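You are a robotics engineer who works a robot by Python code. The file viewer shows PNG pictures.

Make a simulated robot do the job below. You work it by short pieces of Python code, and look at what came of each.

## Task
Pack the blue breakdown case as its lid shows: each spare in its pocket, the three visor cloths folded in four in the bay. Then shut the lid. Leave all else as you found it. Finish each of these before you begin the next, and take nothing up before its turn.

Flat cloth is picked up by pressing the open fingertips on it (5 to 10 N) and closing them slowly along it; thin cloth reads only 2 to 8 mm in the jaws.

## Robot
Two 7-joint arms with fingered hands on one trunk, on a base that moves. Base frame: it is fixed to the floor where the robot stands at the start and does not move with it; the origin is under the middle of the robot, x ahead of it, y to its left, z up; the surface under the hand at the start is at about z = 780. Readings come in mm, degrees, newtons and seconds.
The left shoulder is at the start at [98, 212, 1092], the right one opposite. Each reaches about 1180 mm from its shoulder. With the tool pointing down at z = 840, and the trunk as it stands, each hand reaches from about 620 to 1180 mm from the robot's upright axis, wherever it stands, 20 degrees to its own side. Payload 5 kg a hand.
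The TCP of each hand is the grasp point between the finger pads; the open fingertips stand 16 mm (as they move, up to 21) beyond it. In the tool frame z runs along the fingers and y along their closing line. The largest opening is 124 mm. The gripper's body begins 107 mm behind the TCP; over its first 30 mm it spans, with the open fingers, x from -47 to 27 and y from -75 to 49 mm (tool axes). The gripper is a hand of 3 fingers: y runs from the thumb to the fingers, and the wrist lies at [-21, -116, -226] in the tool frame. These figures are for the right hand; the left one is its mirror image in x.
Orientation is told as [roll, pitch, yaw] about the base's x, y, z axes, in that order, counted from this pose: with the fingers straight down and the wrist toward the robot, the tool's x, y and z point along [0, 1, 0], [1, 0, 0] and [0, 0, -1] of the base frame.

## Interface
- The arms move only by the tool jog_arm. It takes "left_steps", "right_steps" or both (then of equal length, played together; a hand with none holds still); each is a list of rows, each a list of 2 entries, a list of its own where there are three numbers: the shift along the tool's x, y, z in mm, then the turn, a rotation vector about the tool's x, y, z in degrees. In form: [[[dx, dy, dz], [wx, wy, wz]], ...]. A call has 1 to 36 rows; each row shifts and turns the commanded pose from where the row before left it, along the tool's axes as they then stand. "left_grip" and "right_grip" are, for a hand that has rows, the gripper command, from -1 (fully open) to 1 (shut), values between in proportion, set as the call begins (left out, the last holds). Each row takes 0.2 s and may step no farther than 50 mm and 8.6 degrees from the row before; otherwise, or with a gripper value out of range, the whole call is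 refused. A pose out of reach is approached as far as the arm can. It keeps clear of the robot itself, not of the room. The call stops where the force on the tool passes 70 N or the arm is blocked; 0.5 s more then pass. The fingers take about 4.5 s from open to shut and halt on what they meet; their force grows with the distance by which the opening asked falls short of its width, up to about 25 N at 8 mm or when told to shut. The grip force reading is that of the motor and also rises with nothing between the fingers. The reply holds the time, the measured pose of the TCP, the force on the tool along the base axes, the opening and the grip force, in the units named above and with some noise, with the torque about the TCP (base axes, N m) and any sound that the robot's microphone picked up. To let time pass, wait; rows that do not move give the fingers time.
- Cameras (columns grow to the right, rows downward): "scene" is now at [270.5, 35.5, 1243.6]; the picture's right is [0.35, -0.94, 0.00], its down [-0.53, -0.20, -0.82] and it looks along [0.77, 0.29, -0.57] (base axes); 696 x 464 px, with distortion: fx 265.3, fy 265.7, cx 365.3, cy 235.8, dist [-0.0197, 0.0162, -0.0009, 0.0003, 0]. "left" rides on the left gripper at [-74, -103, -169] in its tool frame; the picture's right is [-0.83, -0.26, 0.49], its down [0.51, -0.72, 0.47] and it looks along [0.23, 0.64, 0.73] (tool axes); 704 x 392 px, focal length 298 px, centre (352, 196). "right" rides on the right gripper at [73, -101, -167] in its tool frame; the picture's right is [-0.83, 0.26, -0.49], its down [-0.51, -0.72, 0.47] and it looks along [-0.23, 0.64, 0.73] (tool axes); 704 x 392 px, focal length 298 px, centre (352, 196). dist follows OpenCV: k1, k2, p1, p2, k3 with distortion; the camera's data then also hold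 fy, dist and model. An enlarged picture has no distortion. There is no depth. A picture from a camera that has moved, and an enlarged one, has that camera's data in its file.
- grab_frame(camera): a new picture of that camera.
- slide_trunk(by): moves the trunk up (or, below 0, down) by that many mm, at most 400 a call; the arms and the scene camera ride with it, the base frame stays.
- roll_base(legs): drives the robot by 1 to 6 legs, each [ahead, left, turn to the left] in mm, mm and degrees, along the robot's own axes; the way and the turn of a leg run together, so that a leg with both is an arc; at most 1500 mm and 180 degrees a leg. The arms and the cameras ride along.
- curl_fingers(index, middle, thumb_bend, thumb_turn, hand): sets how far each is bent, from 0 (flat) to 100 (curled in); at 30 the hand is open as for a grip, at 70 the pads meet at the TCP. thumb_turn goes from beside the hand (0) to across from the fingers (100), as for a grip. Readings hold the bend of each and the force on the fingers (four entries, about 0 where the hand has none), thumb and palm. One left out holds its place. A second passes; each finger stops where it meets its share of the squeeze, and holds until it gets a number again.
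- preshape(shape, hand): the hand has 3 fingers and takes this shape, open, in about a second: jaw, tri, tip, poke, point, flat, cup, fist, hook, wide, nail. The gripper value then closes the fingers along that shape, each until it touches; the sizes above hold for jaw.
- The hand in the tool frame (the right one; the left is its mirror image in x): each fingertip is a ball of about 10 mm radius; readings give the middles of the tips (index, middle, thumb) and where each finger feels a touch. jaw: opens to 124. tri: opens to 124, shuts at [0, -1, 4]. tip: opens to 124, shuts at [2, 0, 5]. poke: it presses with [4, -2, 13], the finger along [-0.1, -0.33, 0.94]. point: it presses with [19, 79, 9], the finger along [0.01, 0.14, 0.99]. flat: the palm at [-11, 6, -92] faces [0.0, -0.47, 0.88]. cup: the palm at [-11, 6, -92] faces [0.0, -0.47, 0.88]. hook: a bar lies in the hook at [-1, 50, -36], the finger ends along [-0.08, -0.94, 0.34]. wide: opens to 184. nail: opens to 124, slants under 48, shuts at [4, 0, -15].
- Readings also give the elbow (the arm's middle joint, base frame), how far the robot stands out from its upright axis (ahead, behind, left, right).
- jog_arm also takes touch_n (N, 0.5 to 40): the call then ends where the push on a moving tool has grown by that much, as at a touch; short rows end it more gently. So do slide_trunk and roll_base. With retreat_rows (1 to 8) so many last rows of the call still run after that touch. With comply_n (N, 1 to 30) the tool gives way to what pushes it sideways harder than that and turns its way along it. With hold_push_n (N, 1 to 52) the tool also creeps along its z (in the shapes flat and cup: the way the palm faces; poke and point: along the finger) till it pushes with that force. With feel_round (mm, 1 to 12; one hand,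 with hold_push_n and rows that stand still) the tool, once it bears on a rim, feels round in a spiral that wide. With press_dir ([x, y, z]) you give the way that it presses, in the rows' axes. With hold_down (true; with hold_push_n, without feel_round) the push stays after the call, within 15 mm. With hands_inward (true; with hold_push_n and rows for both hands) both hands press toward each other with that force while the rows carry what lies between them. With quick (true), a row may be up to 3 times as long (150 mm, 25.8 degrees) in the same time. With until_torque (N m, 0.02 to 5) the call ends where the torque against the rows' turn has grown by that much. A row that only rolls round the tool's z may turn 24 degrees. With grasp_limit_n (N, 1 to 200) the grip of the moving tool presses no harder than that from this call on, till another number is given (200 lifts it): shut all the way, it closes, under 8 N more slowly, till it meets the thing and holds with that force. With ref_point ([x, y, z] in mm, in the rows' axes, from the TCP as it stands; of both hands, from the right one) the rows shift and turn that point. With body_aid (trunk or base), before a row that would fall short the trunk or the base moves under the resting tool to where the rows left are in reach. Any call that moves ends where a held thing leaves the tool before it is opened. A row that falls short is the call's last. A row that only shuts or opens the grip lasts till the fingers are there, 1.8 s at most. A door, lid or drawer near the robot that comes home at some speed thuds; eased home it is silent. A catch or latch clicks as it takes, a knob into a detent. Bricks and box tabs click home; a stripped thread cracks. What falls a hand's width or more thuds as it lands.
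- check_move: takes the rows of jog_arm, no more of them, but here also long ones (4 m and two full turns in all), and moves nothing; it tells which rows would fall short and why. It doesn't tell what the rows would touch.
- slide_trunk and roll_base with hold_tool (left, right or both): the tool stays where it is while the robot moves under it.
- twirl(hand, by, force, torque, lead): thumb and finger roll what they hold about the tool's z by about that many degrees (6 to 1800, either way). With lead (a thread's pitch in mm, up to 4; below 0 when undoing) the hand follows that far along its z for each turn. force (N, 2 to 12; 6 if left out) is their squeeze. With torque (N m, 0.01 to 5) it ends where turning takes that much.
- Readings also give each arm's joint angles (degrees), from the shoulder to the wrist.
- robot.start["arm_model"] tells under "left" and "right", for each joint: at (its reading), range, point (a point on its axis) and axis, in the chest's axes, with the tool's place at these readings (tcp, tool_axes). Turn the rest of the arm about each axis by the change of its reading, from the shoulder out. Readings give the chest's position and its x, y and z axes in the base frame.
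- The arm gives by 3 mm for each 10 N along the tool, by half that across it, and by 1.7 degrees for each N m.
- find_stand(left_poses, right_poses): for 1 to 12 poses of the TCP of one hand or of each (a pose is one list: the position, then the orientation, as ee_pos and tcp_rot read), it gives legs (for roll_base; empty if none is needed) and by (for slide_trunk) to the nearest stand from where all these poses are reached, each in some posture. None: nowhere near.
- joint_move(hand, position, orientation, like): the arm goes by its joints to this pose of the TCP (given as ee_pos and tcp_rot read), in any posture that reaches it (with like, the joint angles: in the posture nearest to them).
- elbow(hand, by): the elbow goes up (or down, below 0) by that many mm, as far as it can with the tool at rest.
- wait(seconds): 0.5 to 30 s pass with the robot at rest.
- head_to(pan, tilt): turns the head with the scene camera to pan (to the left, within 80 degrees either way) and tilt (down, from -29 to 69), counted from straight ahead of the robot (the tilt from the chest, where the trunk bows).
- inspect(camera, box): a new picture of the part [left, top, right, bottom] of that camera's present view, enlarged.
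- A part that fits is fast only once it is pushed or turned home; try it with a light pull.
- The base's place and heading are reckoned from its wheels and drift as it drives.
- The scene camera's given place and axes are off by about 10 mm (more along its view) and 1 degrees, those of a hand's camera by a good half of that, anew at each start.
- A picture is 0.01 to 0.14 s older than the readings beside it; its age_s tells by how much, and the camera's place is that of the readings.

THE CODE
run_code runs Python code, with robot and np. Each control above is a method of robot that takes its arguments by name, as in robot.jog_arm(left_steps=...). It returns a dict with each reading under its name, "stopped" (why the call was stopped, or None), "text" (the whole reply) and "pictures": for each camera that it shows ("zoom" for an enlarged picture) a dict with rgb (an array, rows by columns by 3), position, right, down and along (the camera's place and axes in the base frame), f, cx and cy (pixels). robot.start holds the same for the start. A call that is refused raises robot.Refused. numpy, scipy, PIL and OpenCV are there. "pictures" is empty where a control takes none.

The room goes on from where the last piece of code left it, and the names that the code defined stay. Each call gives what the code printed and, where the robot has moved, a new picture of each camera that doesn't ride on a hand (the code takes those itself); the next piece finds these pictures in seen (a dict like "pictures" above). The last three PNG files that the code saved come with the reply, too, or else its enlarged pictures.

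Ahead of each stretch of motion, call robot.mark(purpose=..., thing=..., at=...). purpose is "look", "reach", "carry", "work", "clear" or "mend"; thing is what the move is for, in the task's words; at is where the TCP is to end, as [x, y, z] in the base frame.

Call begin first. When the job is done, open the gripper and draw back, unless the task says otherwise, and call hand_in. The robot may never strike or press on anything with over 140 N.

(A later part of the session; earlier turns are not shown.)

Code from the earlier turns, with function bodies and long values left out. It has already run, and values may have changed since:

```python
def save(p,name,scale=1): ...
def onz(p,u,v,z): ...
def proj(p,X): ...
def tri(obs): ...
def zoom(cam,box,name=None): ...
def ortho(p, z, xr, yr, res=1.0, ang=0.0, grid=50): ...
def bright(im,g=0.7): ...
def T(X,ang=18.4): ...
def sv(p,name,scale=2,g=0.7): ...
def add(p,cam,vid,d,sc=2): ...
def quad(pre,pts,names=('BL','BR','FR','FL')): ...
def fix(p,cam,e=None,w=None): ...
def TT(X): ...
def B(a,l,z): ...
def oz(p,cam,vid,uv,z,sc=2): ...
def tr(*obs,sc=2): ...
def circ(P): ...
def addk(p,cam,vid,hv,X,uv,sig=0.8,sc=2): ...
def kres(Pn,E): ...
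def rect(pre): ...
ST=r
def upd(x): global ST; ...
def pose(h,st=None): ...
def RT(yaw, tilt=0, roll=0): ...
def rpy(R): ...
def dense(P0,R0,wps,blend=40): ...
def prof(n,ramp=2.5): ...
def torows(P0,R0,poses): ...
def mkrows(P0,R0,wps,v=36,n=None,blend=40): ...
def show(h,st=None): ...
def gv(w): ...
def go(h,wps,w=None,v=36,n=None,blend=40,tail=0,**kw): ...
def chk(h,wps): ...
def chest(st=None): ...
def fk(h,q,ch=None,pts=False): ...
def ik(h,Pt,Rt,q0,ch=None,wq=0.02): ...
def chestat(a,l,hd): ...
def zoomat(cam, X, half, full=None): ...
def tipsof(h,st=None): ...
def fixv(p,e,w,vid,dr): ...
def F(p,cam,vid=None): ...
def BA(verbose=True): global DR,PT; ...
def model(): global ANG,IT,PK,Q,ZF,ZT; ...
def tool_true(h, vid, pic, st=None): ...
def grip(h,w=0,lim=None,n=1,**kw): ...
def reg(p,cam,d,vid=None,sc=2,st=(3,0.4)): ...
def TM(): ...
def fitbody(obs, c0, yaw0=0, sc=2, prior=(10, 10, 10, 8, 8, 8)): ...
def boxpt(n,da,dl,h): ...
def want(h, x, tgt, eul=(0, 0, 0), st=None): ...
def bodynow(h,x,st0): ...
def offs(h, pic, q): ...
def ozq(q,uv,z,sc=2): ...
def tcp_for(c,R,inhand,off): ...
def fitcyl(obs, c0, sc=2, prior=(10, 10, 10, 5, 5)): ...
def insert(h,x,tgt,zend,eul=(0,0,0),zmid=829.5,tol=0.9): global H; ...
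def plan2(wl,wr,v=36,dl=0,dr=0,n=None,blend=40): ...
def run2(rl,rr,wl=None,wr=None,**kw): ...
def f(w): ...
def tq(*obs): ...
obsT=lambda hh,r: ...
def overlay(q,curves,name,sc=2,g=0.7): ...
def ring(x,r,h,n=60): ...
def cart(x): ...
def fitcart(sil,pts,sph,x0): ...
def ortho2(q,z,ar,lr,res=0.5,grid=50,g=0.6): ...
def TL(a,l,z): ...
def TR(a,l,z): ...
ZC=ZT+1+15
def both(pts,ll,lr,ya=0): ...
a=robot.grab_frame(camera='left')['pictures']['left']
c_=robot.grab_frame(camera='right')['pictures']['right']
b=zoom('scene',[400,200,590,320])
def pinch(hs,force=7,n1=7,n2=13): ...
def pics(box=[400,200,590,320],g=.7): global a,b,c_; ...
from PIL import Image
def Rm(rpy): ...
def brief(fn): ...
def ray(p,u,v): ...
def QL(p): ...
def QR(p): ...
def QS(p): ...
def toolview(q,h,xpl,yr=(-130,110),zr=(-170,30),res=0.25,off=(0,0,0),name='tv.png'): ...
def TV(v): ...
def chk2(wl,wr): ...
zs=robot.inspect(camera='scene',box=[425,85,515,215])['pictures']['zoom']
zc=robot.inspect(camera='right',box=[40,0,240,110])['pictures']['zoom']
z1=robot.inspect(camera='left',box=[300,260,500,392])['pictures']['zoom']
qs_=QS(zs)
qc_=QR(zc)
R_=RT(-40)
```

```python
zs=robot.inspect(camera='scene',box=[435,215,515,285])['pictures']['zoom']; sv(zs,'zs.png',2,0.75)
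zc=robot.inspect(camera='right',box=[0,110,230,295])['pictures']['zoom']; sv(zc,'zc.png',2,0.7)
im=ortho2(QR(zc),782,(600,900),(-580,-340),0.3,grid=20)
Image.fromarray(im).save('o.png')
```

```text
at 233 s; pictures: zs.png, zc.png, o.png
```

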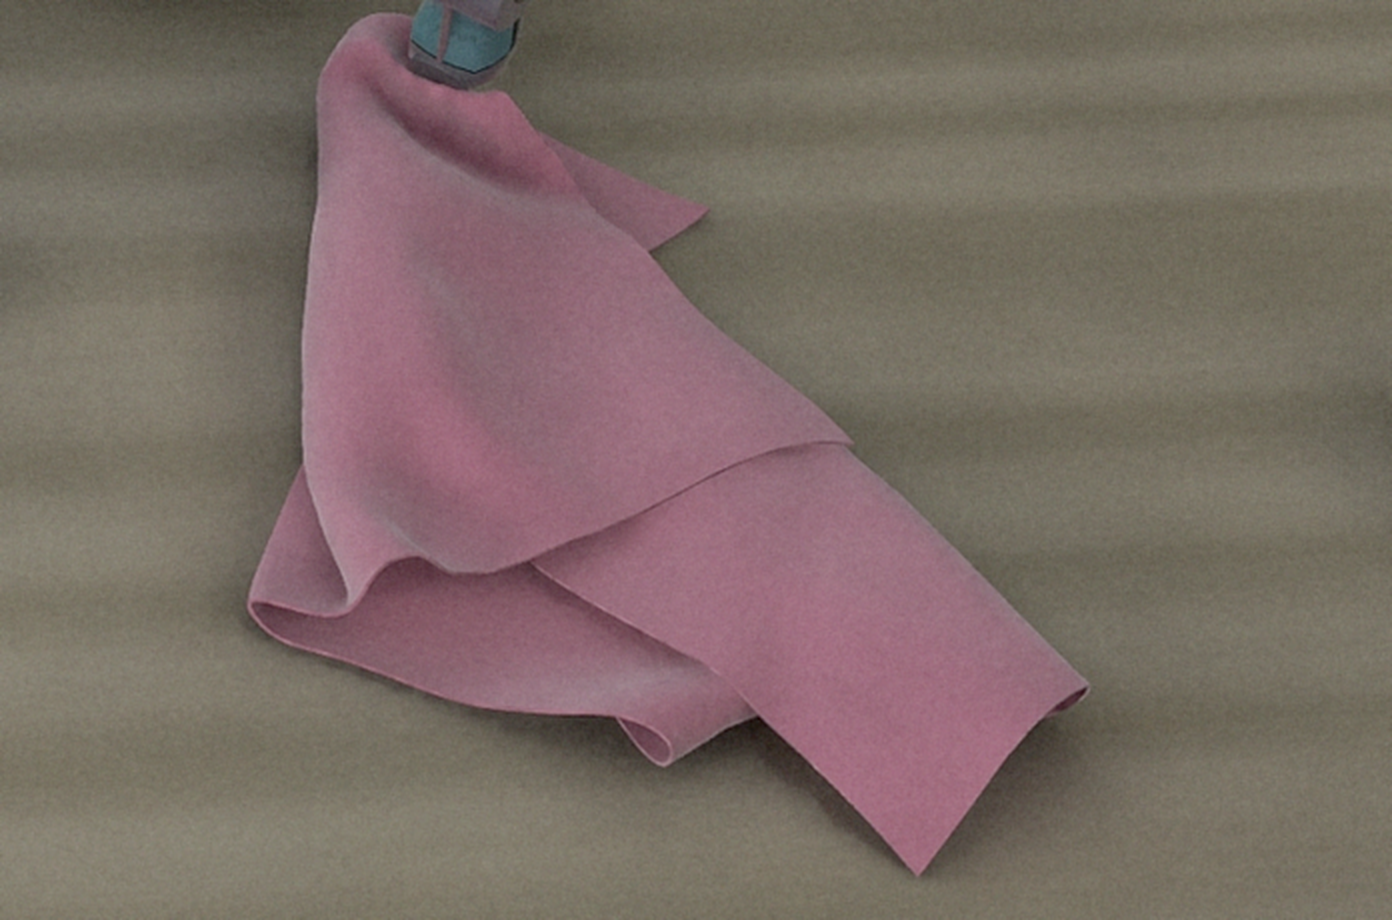

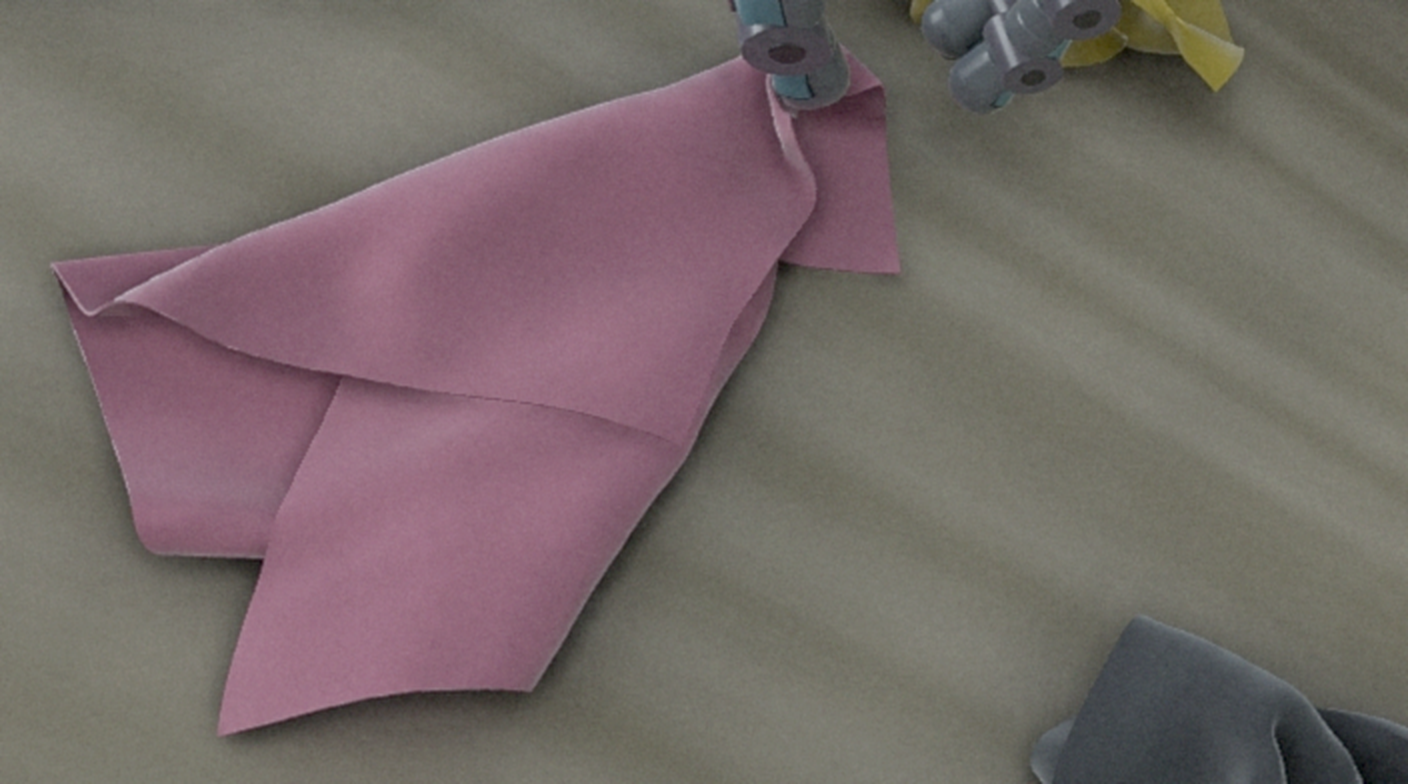

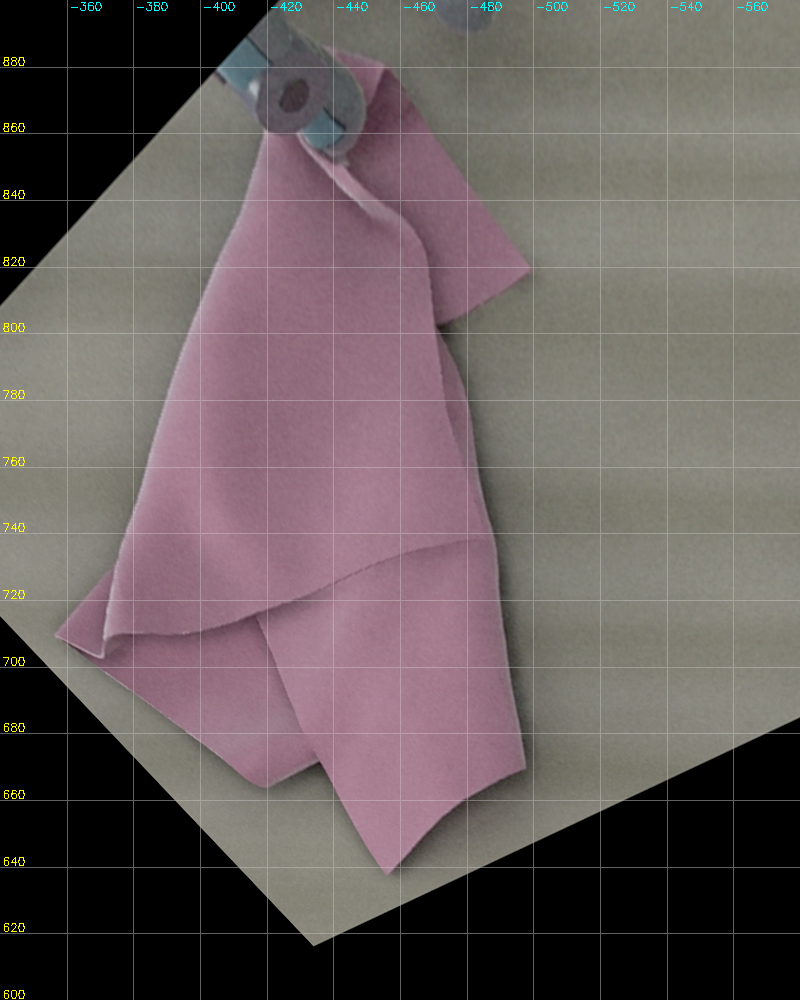

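```python
qs_=QS(zs); qc_=QR(zc)
print('D',tq((qs_,(918,876)),(qc_,(219,736))), np.round(ozq(qs_,(918,876),781),1))
print('A',tq((qs_,(711,211)),(qc_,(900,272))), np.round(ozq(qs_,(711,211),780),1),np.round(ozq(QL(a),(890,513),780),1))
print('A edge pts (left cam)',np.round(ozq(QL(a),(905,603),781),1),np.round(ozq(QL(a),(740,550),781),1),'top sheet edge',np.round(ozq(QL(a),(830,588),790),1))
print('Dfold',tq((qs_,(1090,688)),(qc_,(531,690))))
wl=[(TL(821,-494,830),RT(-105)),(TL(821,-494,800),RT(-105)),(TL(860,-400,1050),RT(-90)),(TL(860,-345,1030),RT(-90)),(TL(860,-590,830),RT(-90)),(TL(860,-500,900),RT(-100)),(TL(860,-400,805),RT(-120))]
wr=[(TR(644,-457,830),RT(-12)),(TR(644,-457,800),RT(-12)),(TR(640,-400,1050),RT(-45)),(TR(640,-345,1030),RT(-45)),(TR(640,-590,830),RT(-45)),(TR(640,-500,900),RT(-45)),(TR(640,-400,805),RT(-45))]
print(chk2(wl,wr))
print(ST['left_joint angles'],ST['right_joint angles'],np.round(TT(np.array(ST['left_elbow']))))
for h,w in (('left',wl),('right',wr)):
    q=np.array(ST[h+'_joint angles'])
    for P_,R_ in w:
        r=ik(h,P_,R_,q); print(h,r if not isinstance(r,tuple) else [np.round(x_,0) for x_ in r]); q=r[0] if isinstance(r,tuple) else r
```

```text
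D (array([ 637.5, -455.7,  780. ]), [0.4, 0.4]) [ 636.4 -455.2  781. ]
A (array([ 819.1, -499.4,  782.2]), [0.2, 0.2]) [ 821.5 -501.3  780. ] [ 820.5 -502.1  780. ]
A edge pts (left cam) [ 804.7 -476.2  781. ] [ 867.6 -468.1  781. ] top sheet edge [ 825.5 -469.7  790. ]
Dfold (array([ 667.9, -499.6,  790.3]), [0.2, 0.2])
left hand would fall short: row 5, 6, 7 (row 5: joint 2 at its end (1 is at the shoulder); short by 93.0 mm and 0.0 degrees; the last pose is in reach with the trunk moved by -50.0 mm; with body_aid the robot looks for a place from which the rows are in reach)
[126.2, -0.9, -97.0, 58.6, 75.2, -51.3, 31.8] [134.6, 76.8, -88.5, 101.9, -99.1, 64.3, -158.3] [ 574.    3. 1089.]
left [array([119., -13., -72.,  30., 102., -75., -62.]), np.float64(0.0)]
left [array([117., -13., -73.,  28., 102., -73., -64.]), np.float64(0.0)]
left [array([132.,  -1., -69.,  41., 103., -80., -41.]), np.float64(0.0)]
left [array([129.,   6., -69.,  51., 103., -79., -39.]), np.float64(0.0)]
left [array([123., -22., -90.,  18., 116., -58., -53.]), np.float64(30.0)]
left [array([128., -21., -86.,   9., 121., -76., -68.]), np.float64(8.0)]
left [array([122., -16., -86.,   9., 121., -87., -92.]), np.float64(4.0)]
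right [array([ 123.,   69.,  -92.,  126., -128.,   72., -109.]), np.float64(0.0)]
right [array([ 121.,   69.,  -93.,  126., -131.,   70., -108.]), np.float64(0.0)]
right [array([ 142.,   53.,  -84.,  121., -109.,  111.,  -80.]), np.float64(0.0)]
right [array([ 141.,   47.,  -85.,  122., -108.,  112.,  -73.]), np.float64(0.0)]
right [array([ 128.,   73.,  -97.,  121., -129.,   84.,  -90.]), np.float64(0.0)]
right [array([ 133.,   65.,  -94.,  125., -123.,   96.,  -83.]), np.float64(0.0)]
right [array([ 125.,   54.,  -97.,  126., -130.,   98.,  -69.]), np.float64(0.0)]
at 233 s; pictures: scene
```

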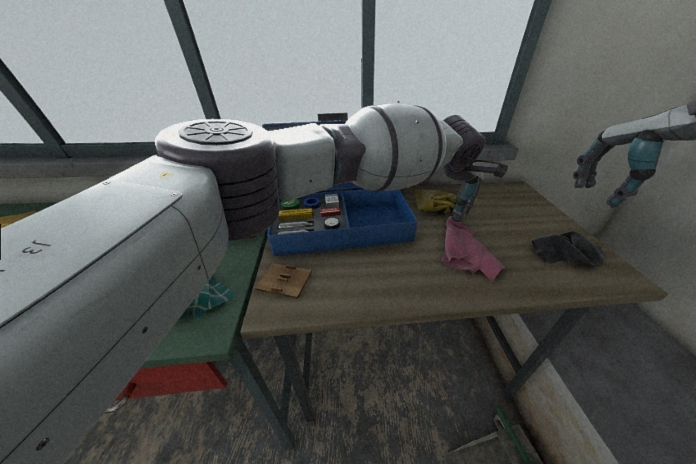

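```python
AL,AR_=824,598
wl=[(TL(820,-501,830),RT(-102)),(TL(820,-501,800),RT(-102)),(TL(AL,-400,1050),RT(-90)),(TL(AL,-345,1030),RT(-80)),(TL(AL,-575,830),RT(-60)),(TL(AL,-500,900),RT(-85)),(TL(AL,-400,805),RT(-120))]
wr=[(TR(641,-456,830),RT(-12)),(TR(641,-456,800),RT(-12)),(TR(AR_,-400,1050),RT(-45)),(TR(AR_,-345,1030),RT(-45)),(TR(AR_,-575,830),RT(-50)),(TR(AR_,-500,900),RT(-45)),(TR(AR_,-400,805),RT(-45))]
t_=chk2(wl,wr); print(t_)
if t_.strip()=='every row is in reach':
    robot.mark(purpose='reach', thing='pink visor cloth: two corners', at=list(map(float,TL(820,-501,ZC))))
    rl,rr=plan2([(TL(860,-485,838),RT(-55)),(TL(820,-501,830),RT(-102)),(TL(820,-501,ZC+9),RT(-102))],
                [(TR(641,-470,860),RT(-12)),(TR(641,-456,ZC+9),RT(-12))],v=28,blend=25)
    run2(rl,rr,wl=19,wr=19)
    pics([425,200,535,300],0.75)
```

```text
every row is in reach
left t 236.3 T [ 821.8 -500.5  810.7] rpy [   0.1   -0.1 -102. ] w 19.3 gf 0.1 F [0.0, -0.2, -0.2] stop None chest z 1103.6
right t 236.3 T [ 639.6 -458.7  802.9] rpy [ -0.2   0.2 -11.9] w 17.6 gf 0.0 F [0.1, 0.2, -0.9] stop None chest z 1103.6
at 236 s; pictures: scene, a.png, c.png, b.png
```

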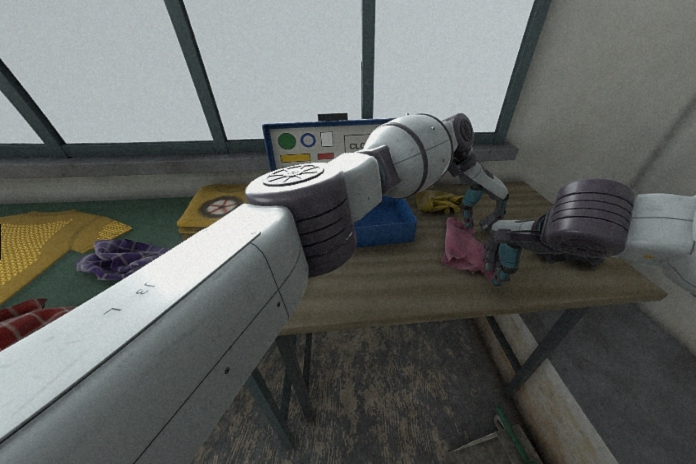

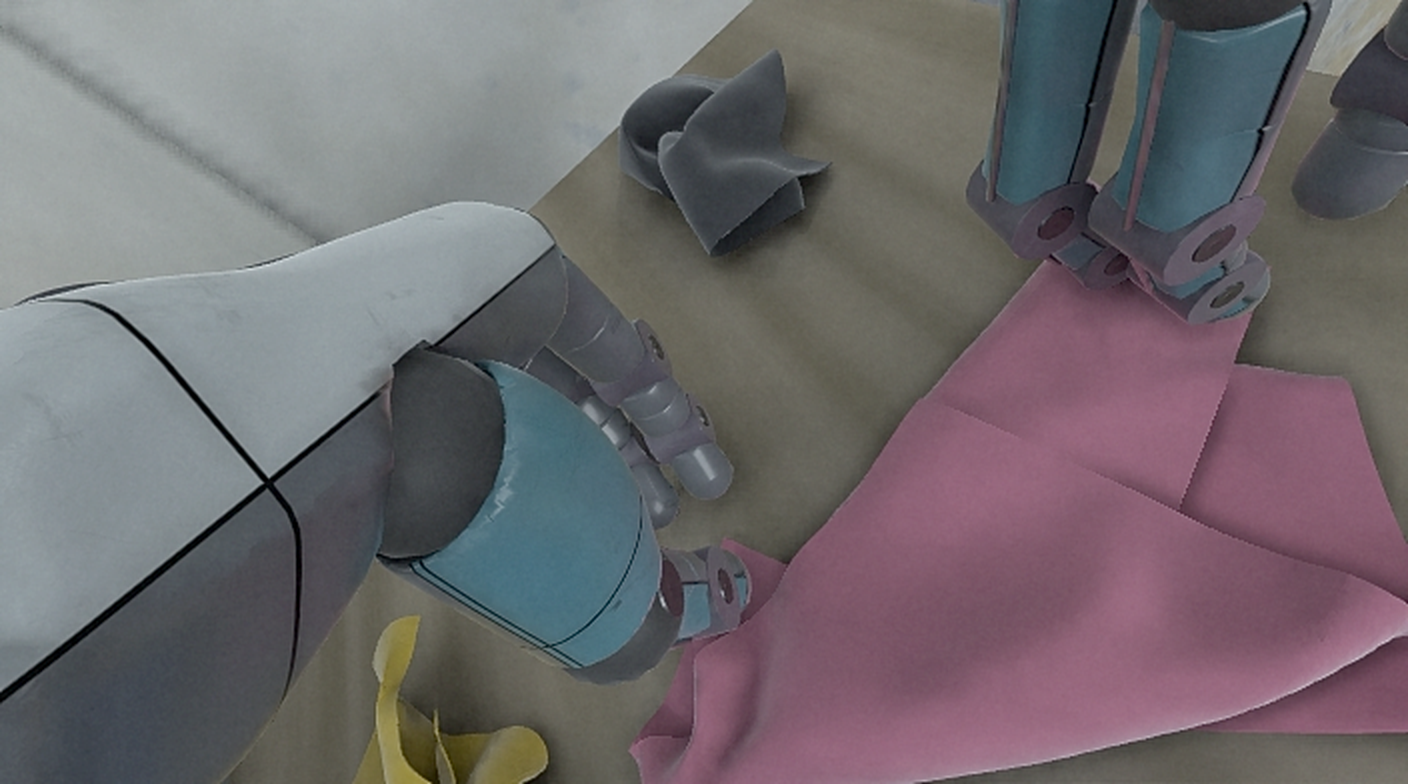

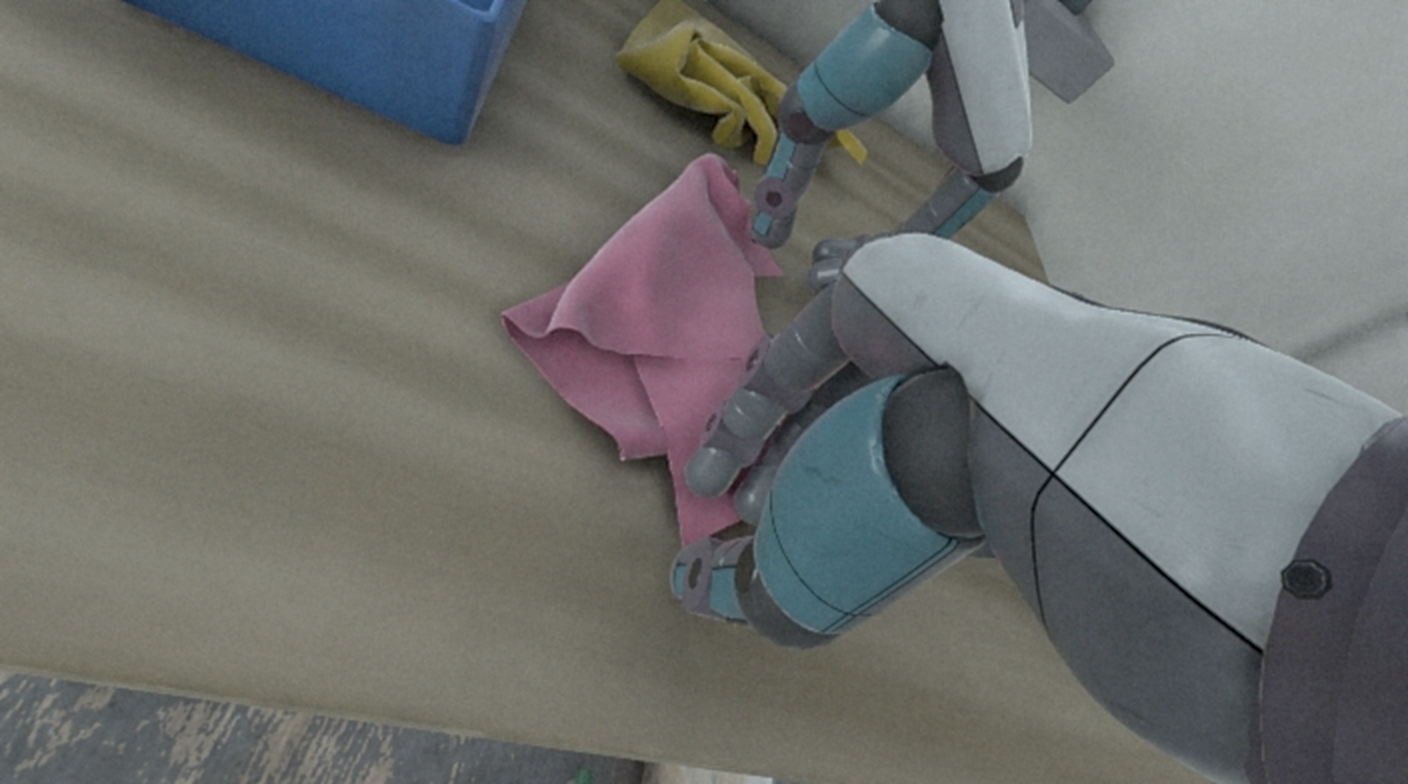

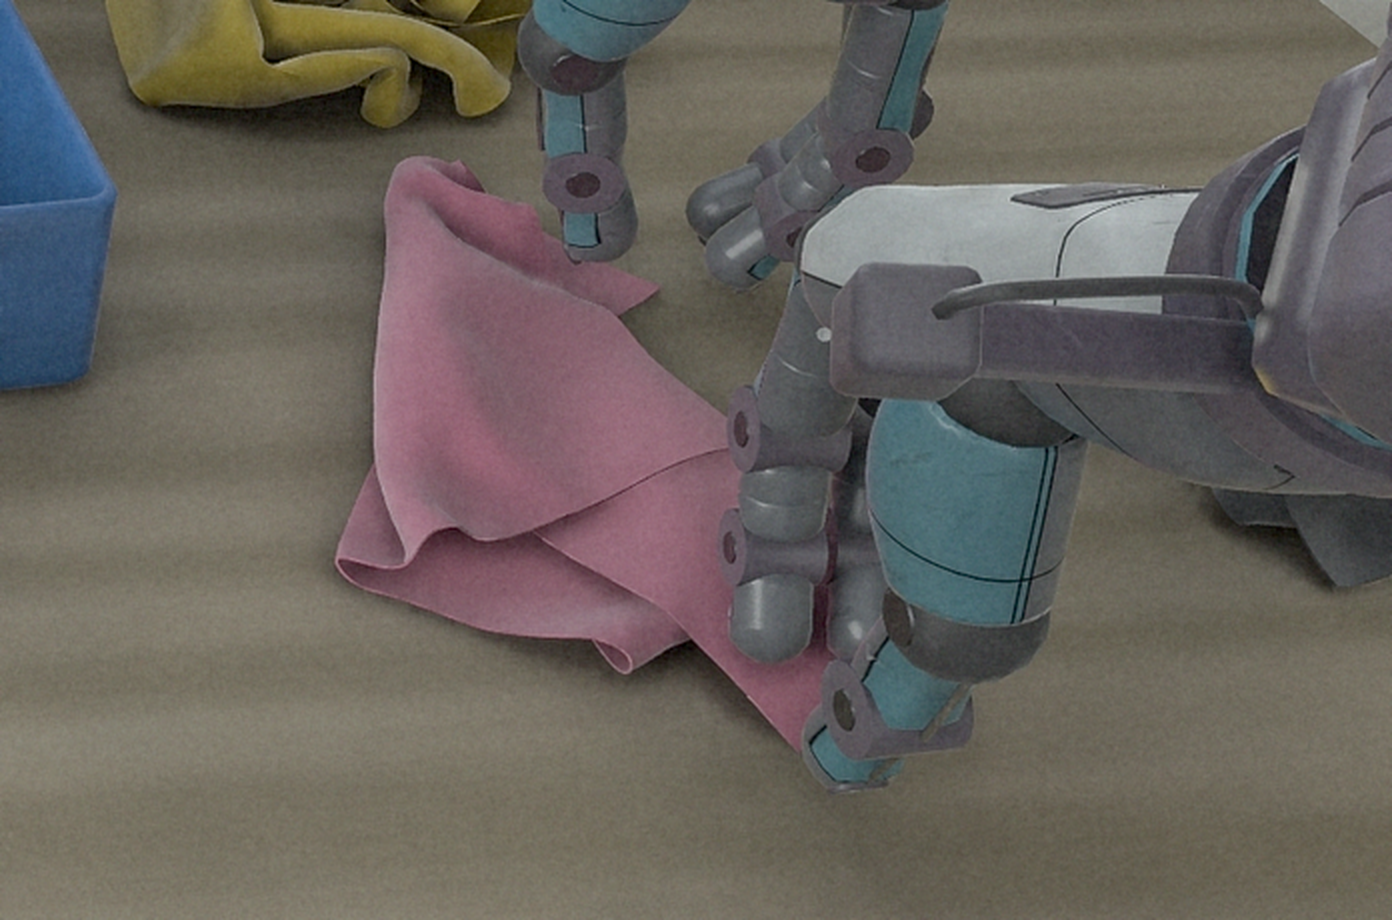

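```python
def intool(h,p,uv,zt,sc=2):
    q=F(p,h); P_,R_=pose(h); o,d=ray(q,uv[0]/sc,uv[1]/sc); o=R_.T@(o-P_); d=R_.T@d
    return np.round(o+d*(zt-o[2])/d[2],1)
print('A',[intool('left',a,(727,539),zt) for zt in (22,25,28)], 'top sheet',intool('left',a,(745,620),15),intool('left',a,(785,565),22))
print('D',[intool('right',c_,(683,549),zt) for zt in (20,23,26)],intool('right',c_,(740,520),20),intool('right',c_,(670,460),20))
print(ST['left_fingertips'],ST['right_fingertips'])
```

```text
A [array([-0.1, -1.9, 22. ]), array([ 1. , -0.4, 25. ]), array([ 2.1,  1.2, 28. ])] top sheet [  0.3 -33.9  15. ] [-17.1 -20.9  22. ]
D [array([ 3.3, -6.8, 20. ]), array([ 2.2, -5.2, 23. ]), array([ 1.1, -3.7, 26. ])] [-16.9  17.   20. ] [20.7 25.9 20. ]
[[-8.2, 18.7, 5.0], [15.2, 18.6, 5.4], [0.8, -20.0, 3.2]] [[8.4, 19.1, 4.8], [-15.6, 18.9, 4.9], [0.2, -19.8, 3.9]]
at 236 s; pictures: none, as the robot has not moved
```

```python
pinch(['left','right'],6,n1=6,n2=8)
robot.mark(purpose='work', thing='pink visor cloth: spread and fold', at=list(map(float,TL(AL,-345,1030))))
rl,rr=plan2([(TL(822,-500,850),RT(-100))],[(TR(636,-458,850),RT(-18))],v=16)
run2(rl,rr)
pics([425,190,535,300],0.75)
```

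```text
left t 238.0 T [ 821.3 -500.6  800. ] rpy [   0.2    0.1 -102. ] w 20.0 gf 0.1 F [0.2, 0.4, 6.6] stop None chest z 1103.6
right t 238.0 T [ 639.3 -458.5  793.3] rpy [ -0.2   0.1 -11.9] w 18.8 gf 0.1 F [0.8, -0.5, 6.0] stop None chest z 1103.6
left t 240.5 T [ 821.6 -500.4  800.1] rpy [   0.3    0.  -102. ] w 0.0 gf 24.7 F [1.4, 1.3, 6.7] stop None chest z 1103.6
   [[-10.7, 1.8, 6.1], [16.3, -1.5, 4.2], [0.4, -6.9, 2.9]] [0.1, 0.0, 0.1, 0.0, 0.1, 0.0]
right t 240.5 T [ 639.  -458.2  793.3] rpy [ -0.2   0.2 -11.9] w 0.0 gf 25.0 F [-0.5, 0.1, 4.7] stop None chest z 1103.6
   [[10.6, 2.2, 5.3], [-14.3, -0.2, 3.4], [-0.9, -6.8, 4.1]] [0.0, 0.0, 0.1, 0.1, 0.0, 0.1]
left t 242.3 T [ 824.5 -499.2  852.4] rpy [  -0.2    0.  -100.1] w 0.0 gf 2.8 F [0.3, 0.0, -0.1] stop None chest z 1103.6
right t 242.3 T [ 635.6 -460.6  846.6] rpy [  0.1   0.  -18. ] w 0.0 gf 3.4 F [0.6, -0.1, -0.6] stop None chest z 1103.6
at 244 s; pictures: scene, a.png, c.png, b.png
```

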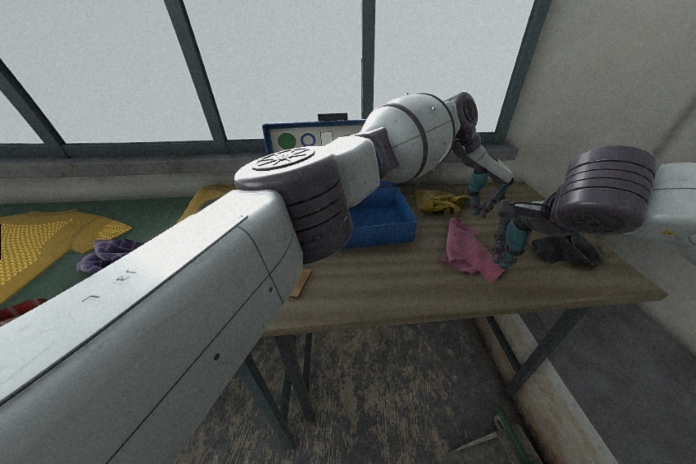

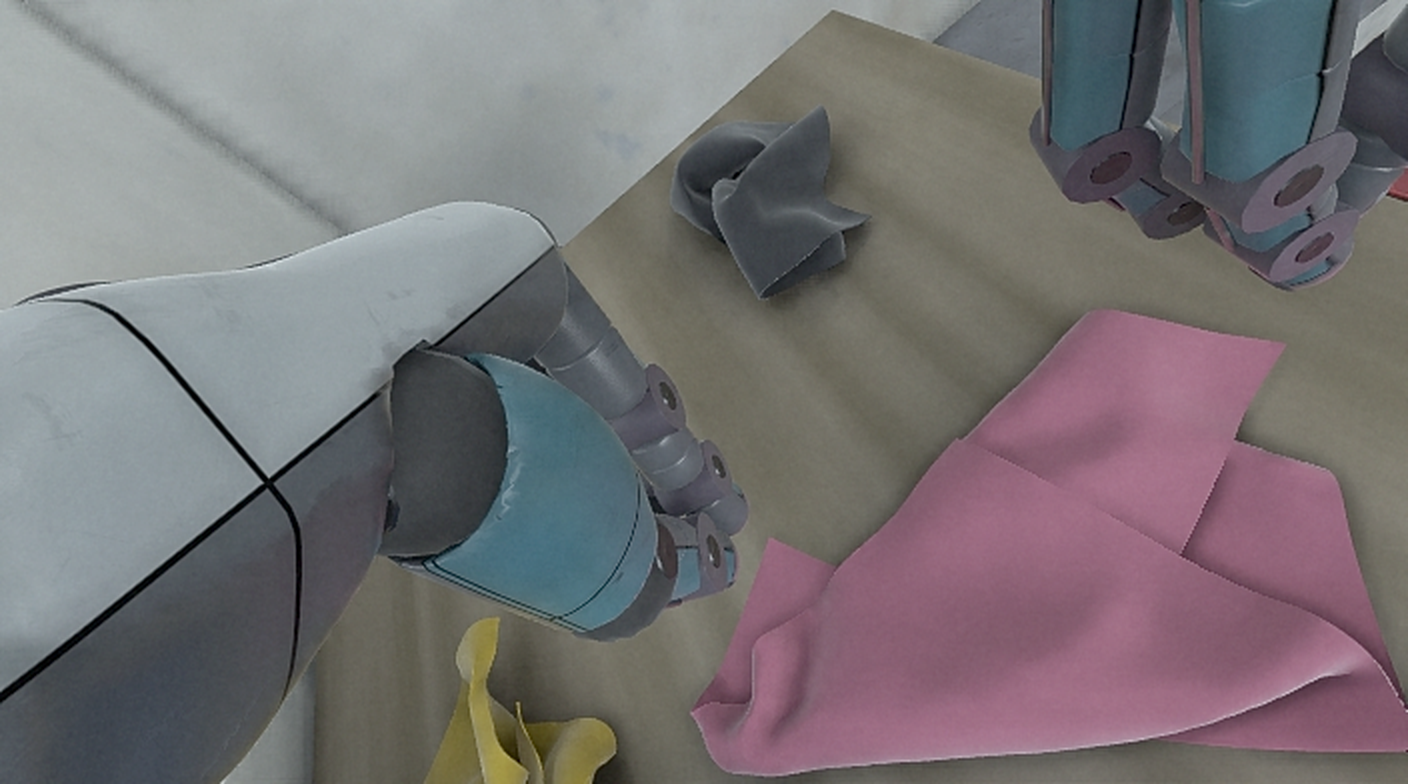

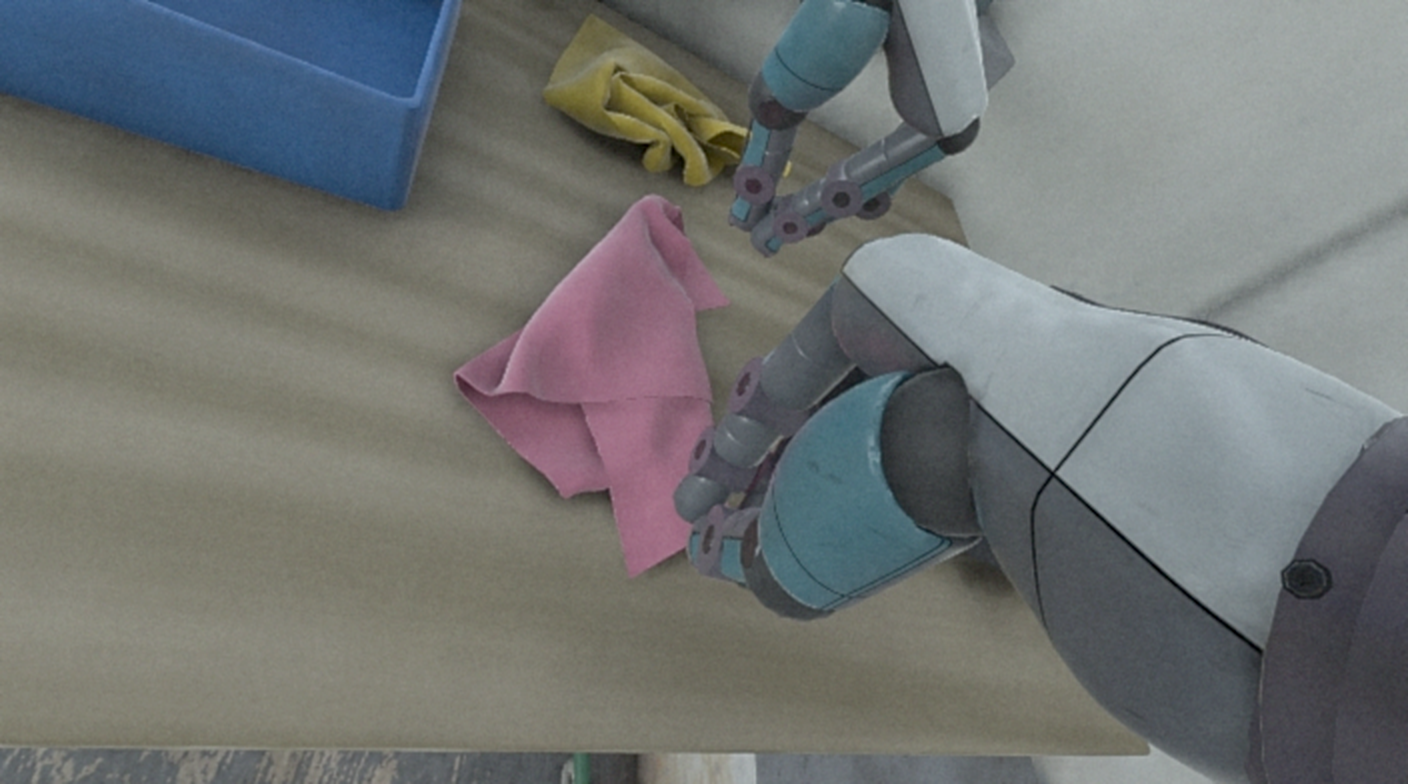

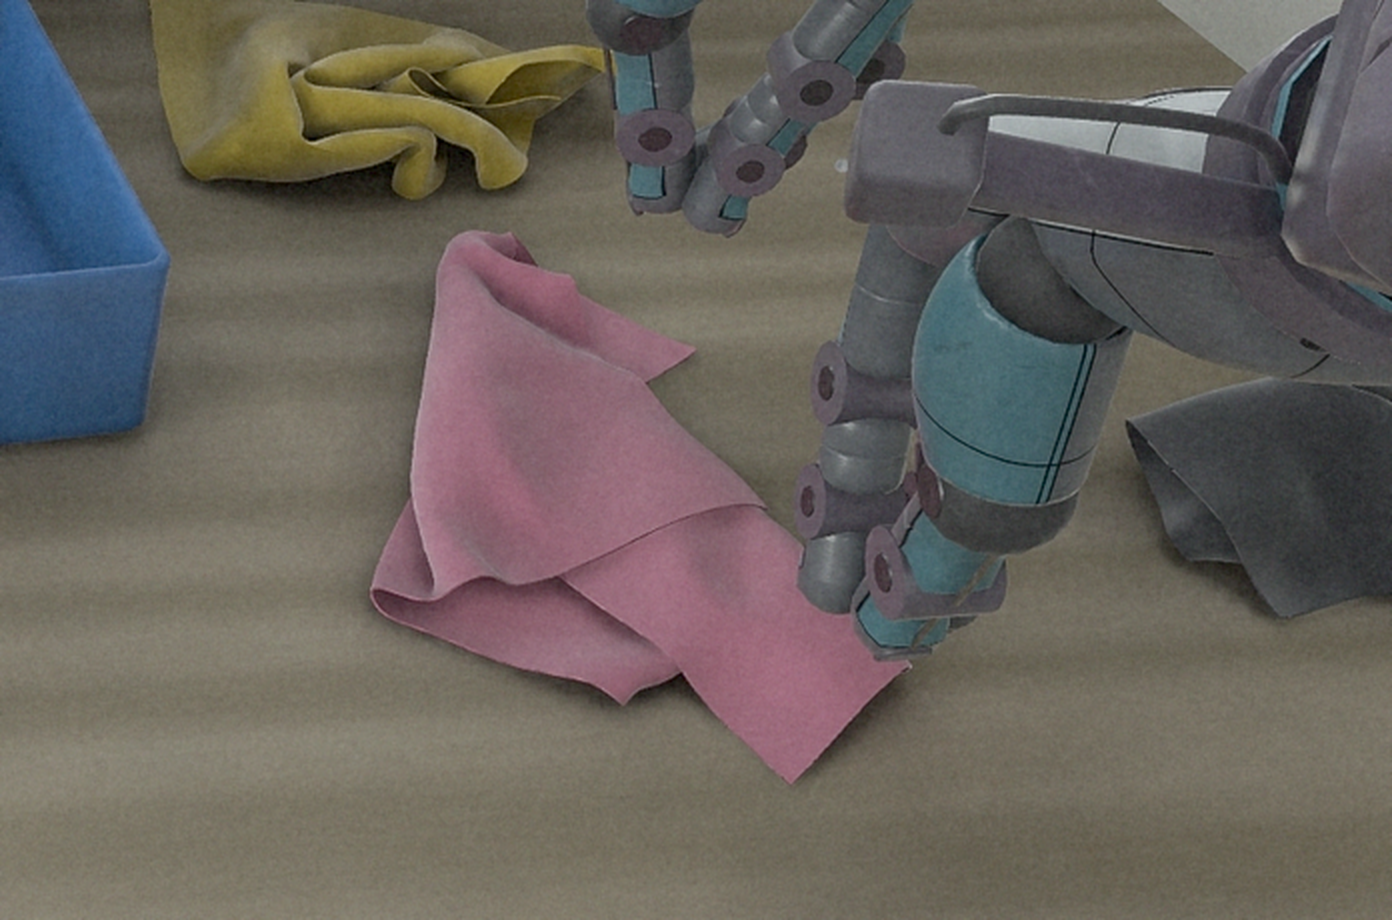

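```python
z1=robot.inspect(camera='left',box=[320,130,704,392])['pictures']['zoom']; sv(z1,'z.png',2,0.7)
im=ortho2(QL(z1),781,(610,900),(-540,-340),0.3,grid=20); Image.fromarray(im).save('o.png')
zs=robot.inspect(camera='scene',box=[440,212,490,250])['pictures']['zoom']; sv(zs,'zs.png',2,0.75)
print(np.round(ozq(QS(b),(695,347),780),1),np.round(ozq(QL(a),(769,538),780),1),np.round(ozq(QR(c_),(729,306),780),1))
print(np.round(ozq(QS(b),(793,785),780),1),np.round(ozq(QL(a),(1286,343),780),1),np.round(ozq(QR(c_),(629,578),780),1))
```

```text
[ 818.5 -511.3  780. ] [ 818.6 -510.7  780. ] [ 813.4 -508.8  780. ]
[ 630.7 -452.5  780. ] [ 633.2 -451.5  780. ] [ 631.4 -450.7  780. ]
at 247 s; pictures: z.png, o.png, zs.png
```

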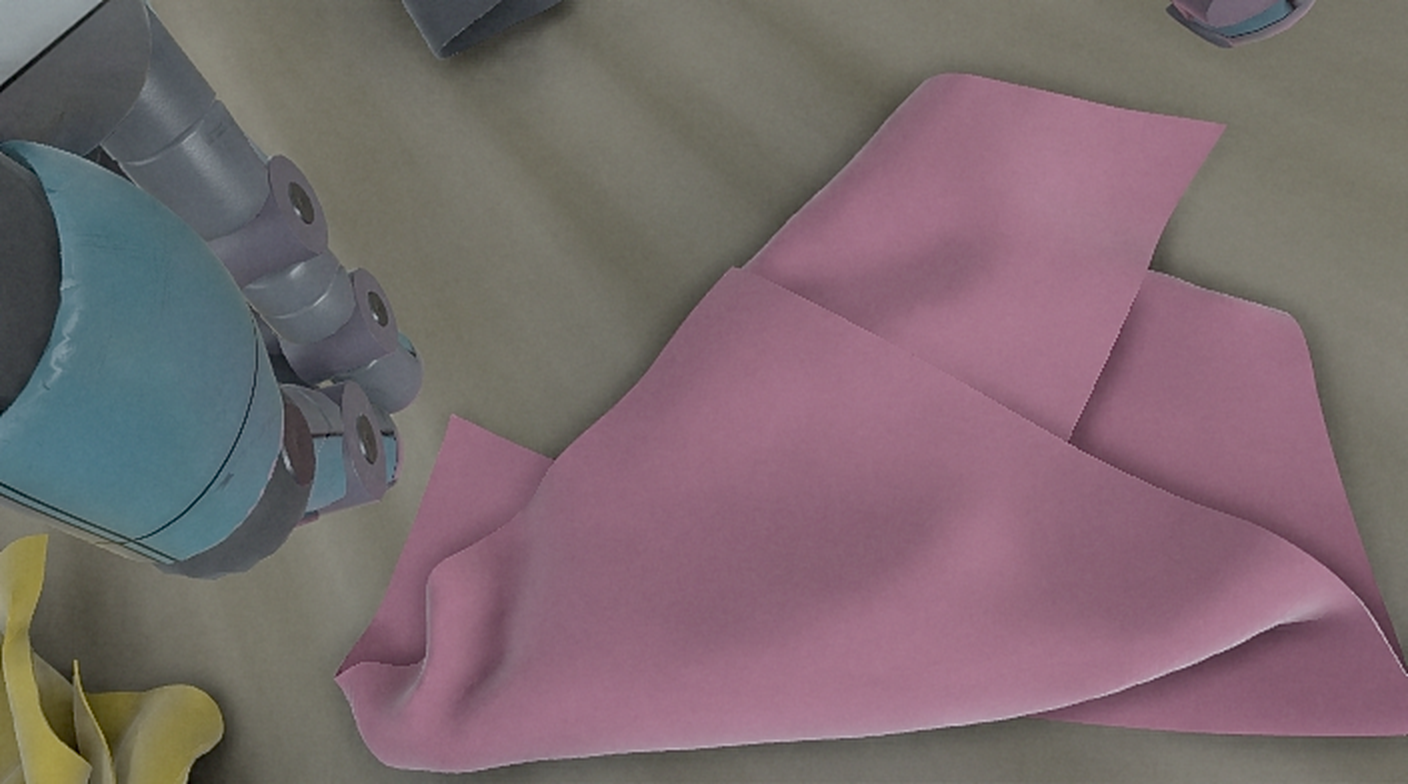

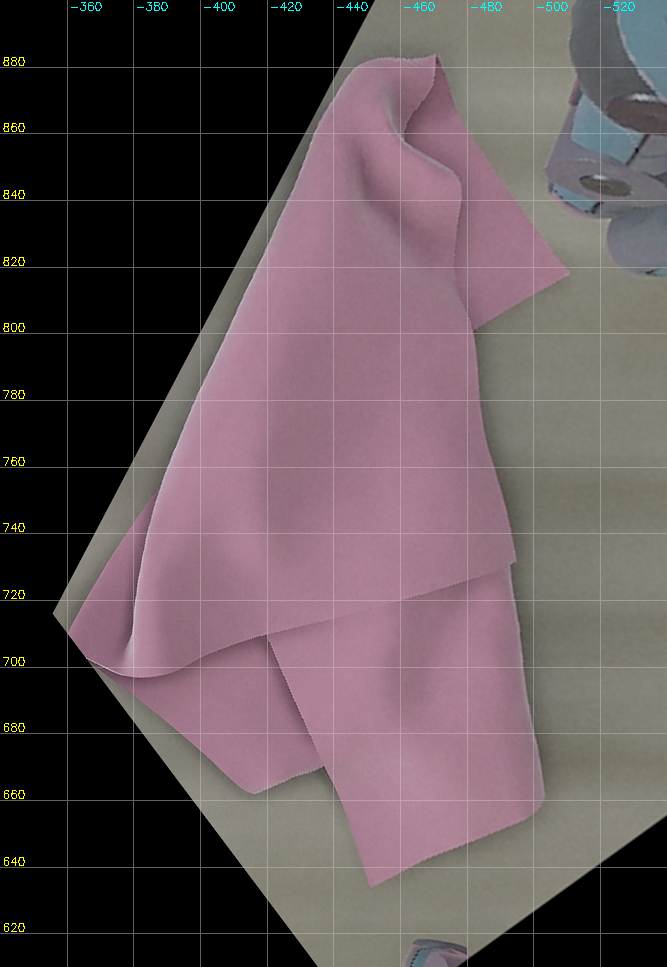

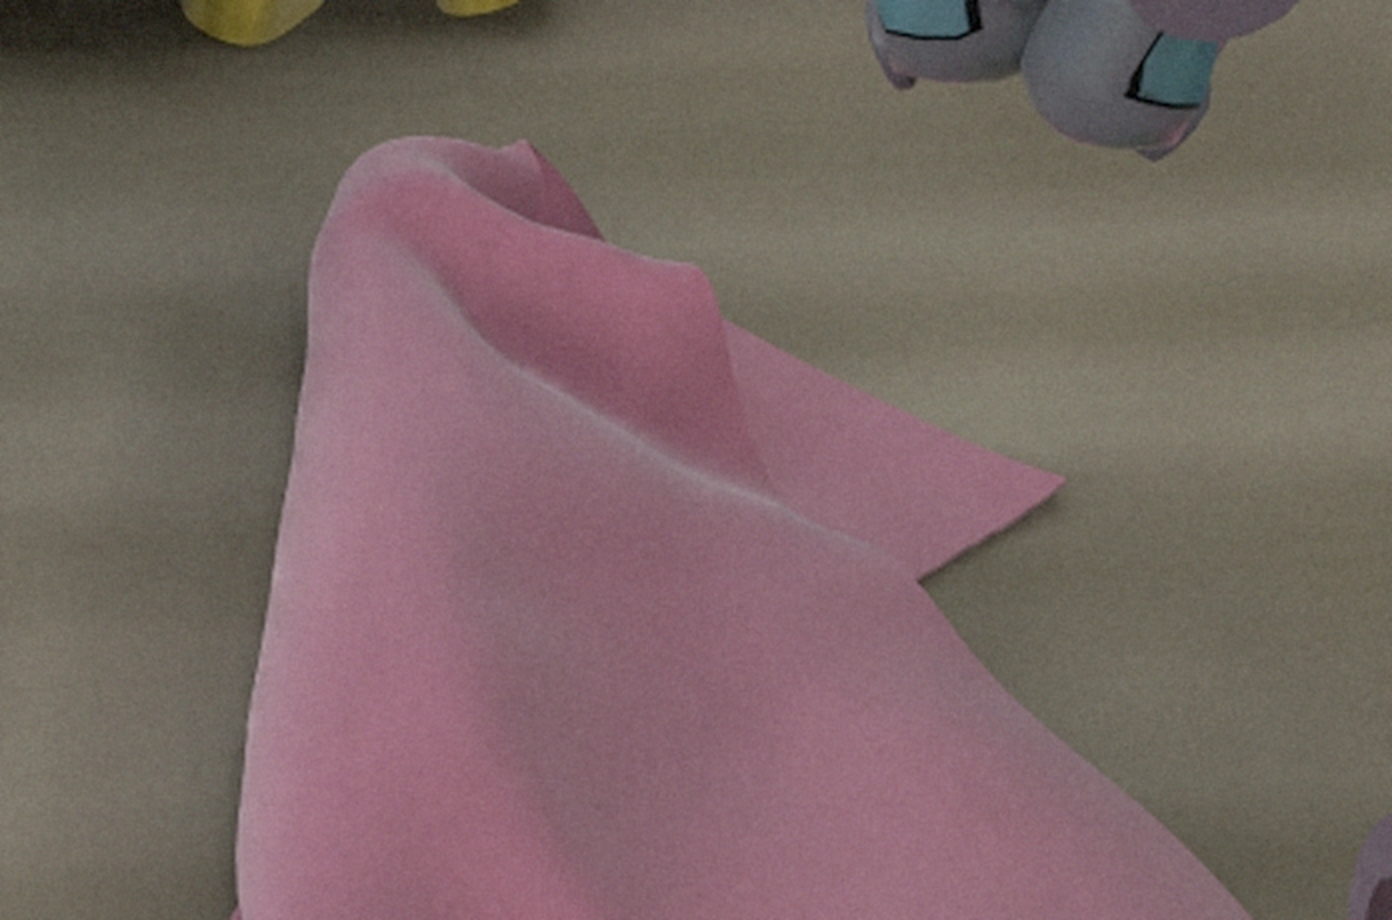

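```python
print(ST['left_fingertips'],ST['right_fingertips'])
wl=[(TL(834,-508,822),RT(-122)),(TL(834,-508,ZC+4),RT(-122)),(TL(840,-489,ZC+4),RT(-122))]
wr=[(TR(649.5,-474.5,830),RT(-58)),(TR(649.5,-474.5,ZC+8),RT(-58)),(TR(649.5,-474.5,ZC+6),RT(-58))]
t_=chk2(wl,wr); print(t_)
if t_.strip()=='every row is in reach':
    robot.mark(purpose='mend', thing='pink visor cloth: two corners', at=list(map(float,TL(840,-489,ZC))))
    rl,rr=plan2(wl,wr,v=10,blend=6)
    print(len(rl))
    run2(rl,rr,wl=28,wr=28)
    pics([425,200,535,300],0.75)
```

```text
[[-8.3, 2.8, 4.8], [15.9, 4.1, 5.1], [1.8, -9.9, 4.7]] [[9.8, 6.1, 4.8], [-15.5, 5.5, 3.6], [-1.9, -6.0, 2.1]]
left hand would fall short: row 1, 2, 3 (row 1: joint 2 at its end (1 is at the shoulder); short by 18.0 mm and 14.0 degrees; the last pose is in reach with the trunk moved by -150.0 mm; with body_aid the robot looks for a place from which the rows are in reach)
at 249 s; pictures: scene
```

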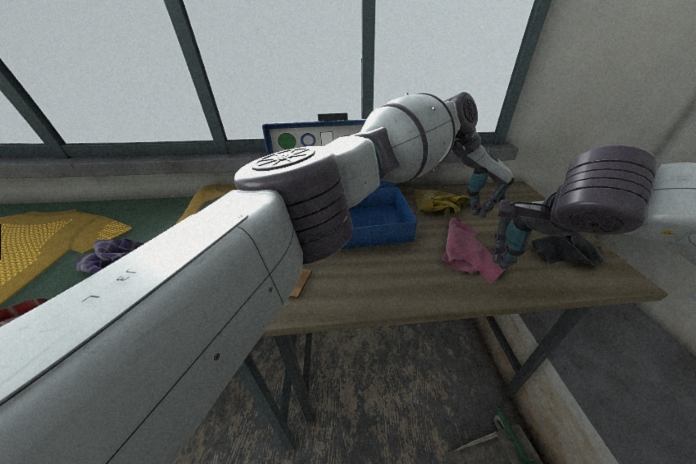

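```python
RA=RT(-120,0,10)
wl=[(TL(833,-508,822),RA),(TL(833,-508,ZC+4),RA),(TL(839,-489,ZC+4),RA)]
t_=chk2(wl,wr); print(t_)
if t_.strip()=='every row is in reach':
    robot.mark(purpose='mend', thing='pink visor cloth: two corners', at=list(map(float,TL(839,-489,ZC))))
    rl,rr=plan2(wl,wr,v=10,blend=6)
    print(len(rl))
    run2(rl,rr,wl=28,wr=28)
    pics([425,200,535,300],0.75)
```

```text
every row is in reach
26
left t 257.0 T [ 840.1 -489.   804.5] rpy [   9.9   -0.1 -119.5] w 28.1 gf 0.1 F [0.1, 0.2, -0.1] stop None chest z 1103.5
right t 257.0 T [ 648.4 -477.4  801.2] rpy [ -0.1   0.1 -58. ] w 28.0 gf 0.0 F [0.2, 0.0, -0.8] stop None chest z 1103.5
at 257 s; pictures: scene, a.png, c.png, b.png
```

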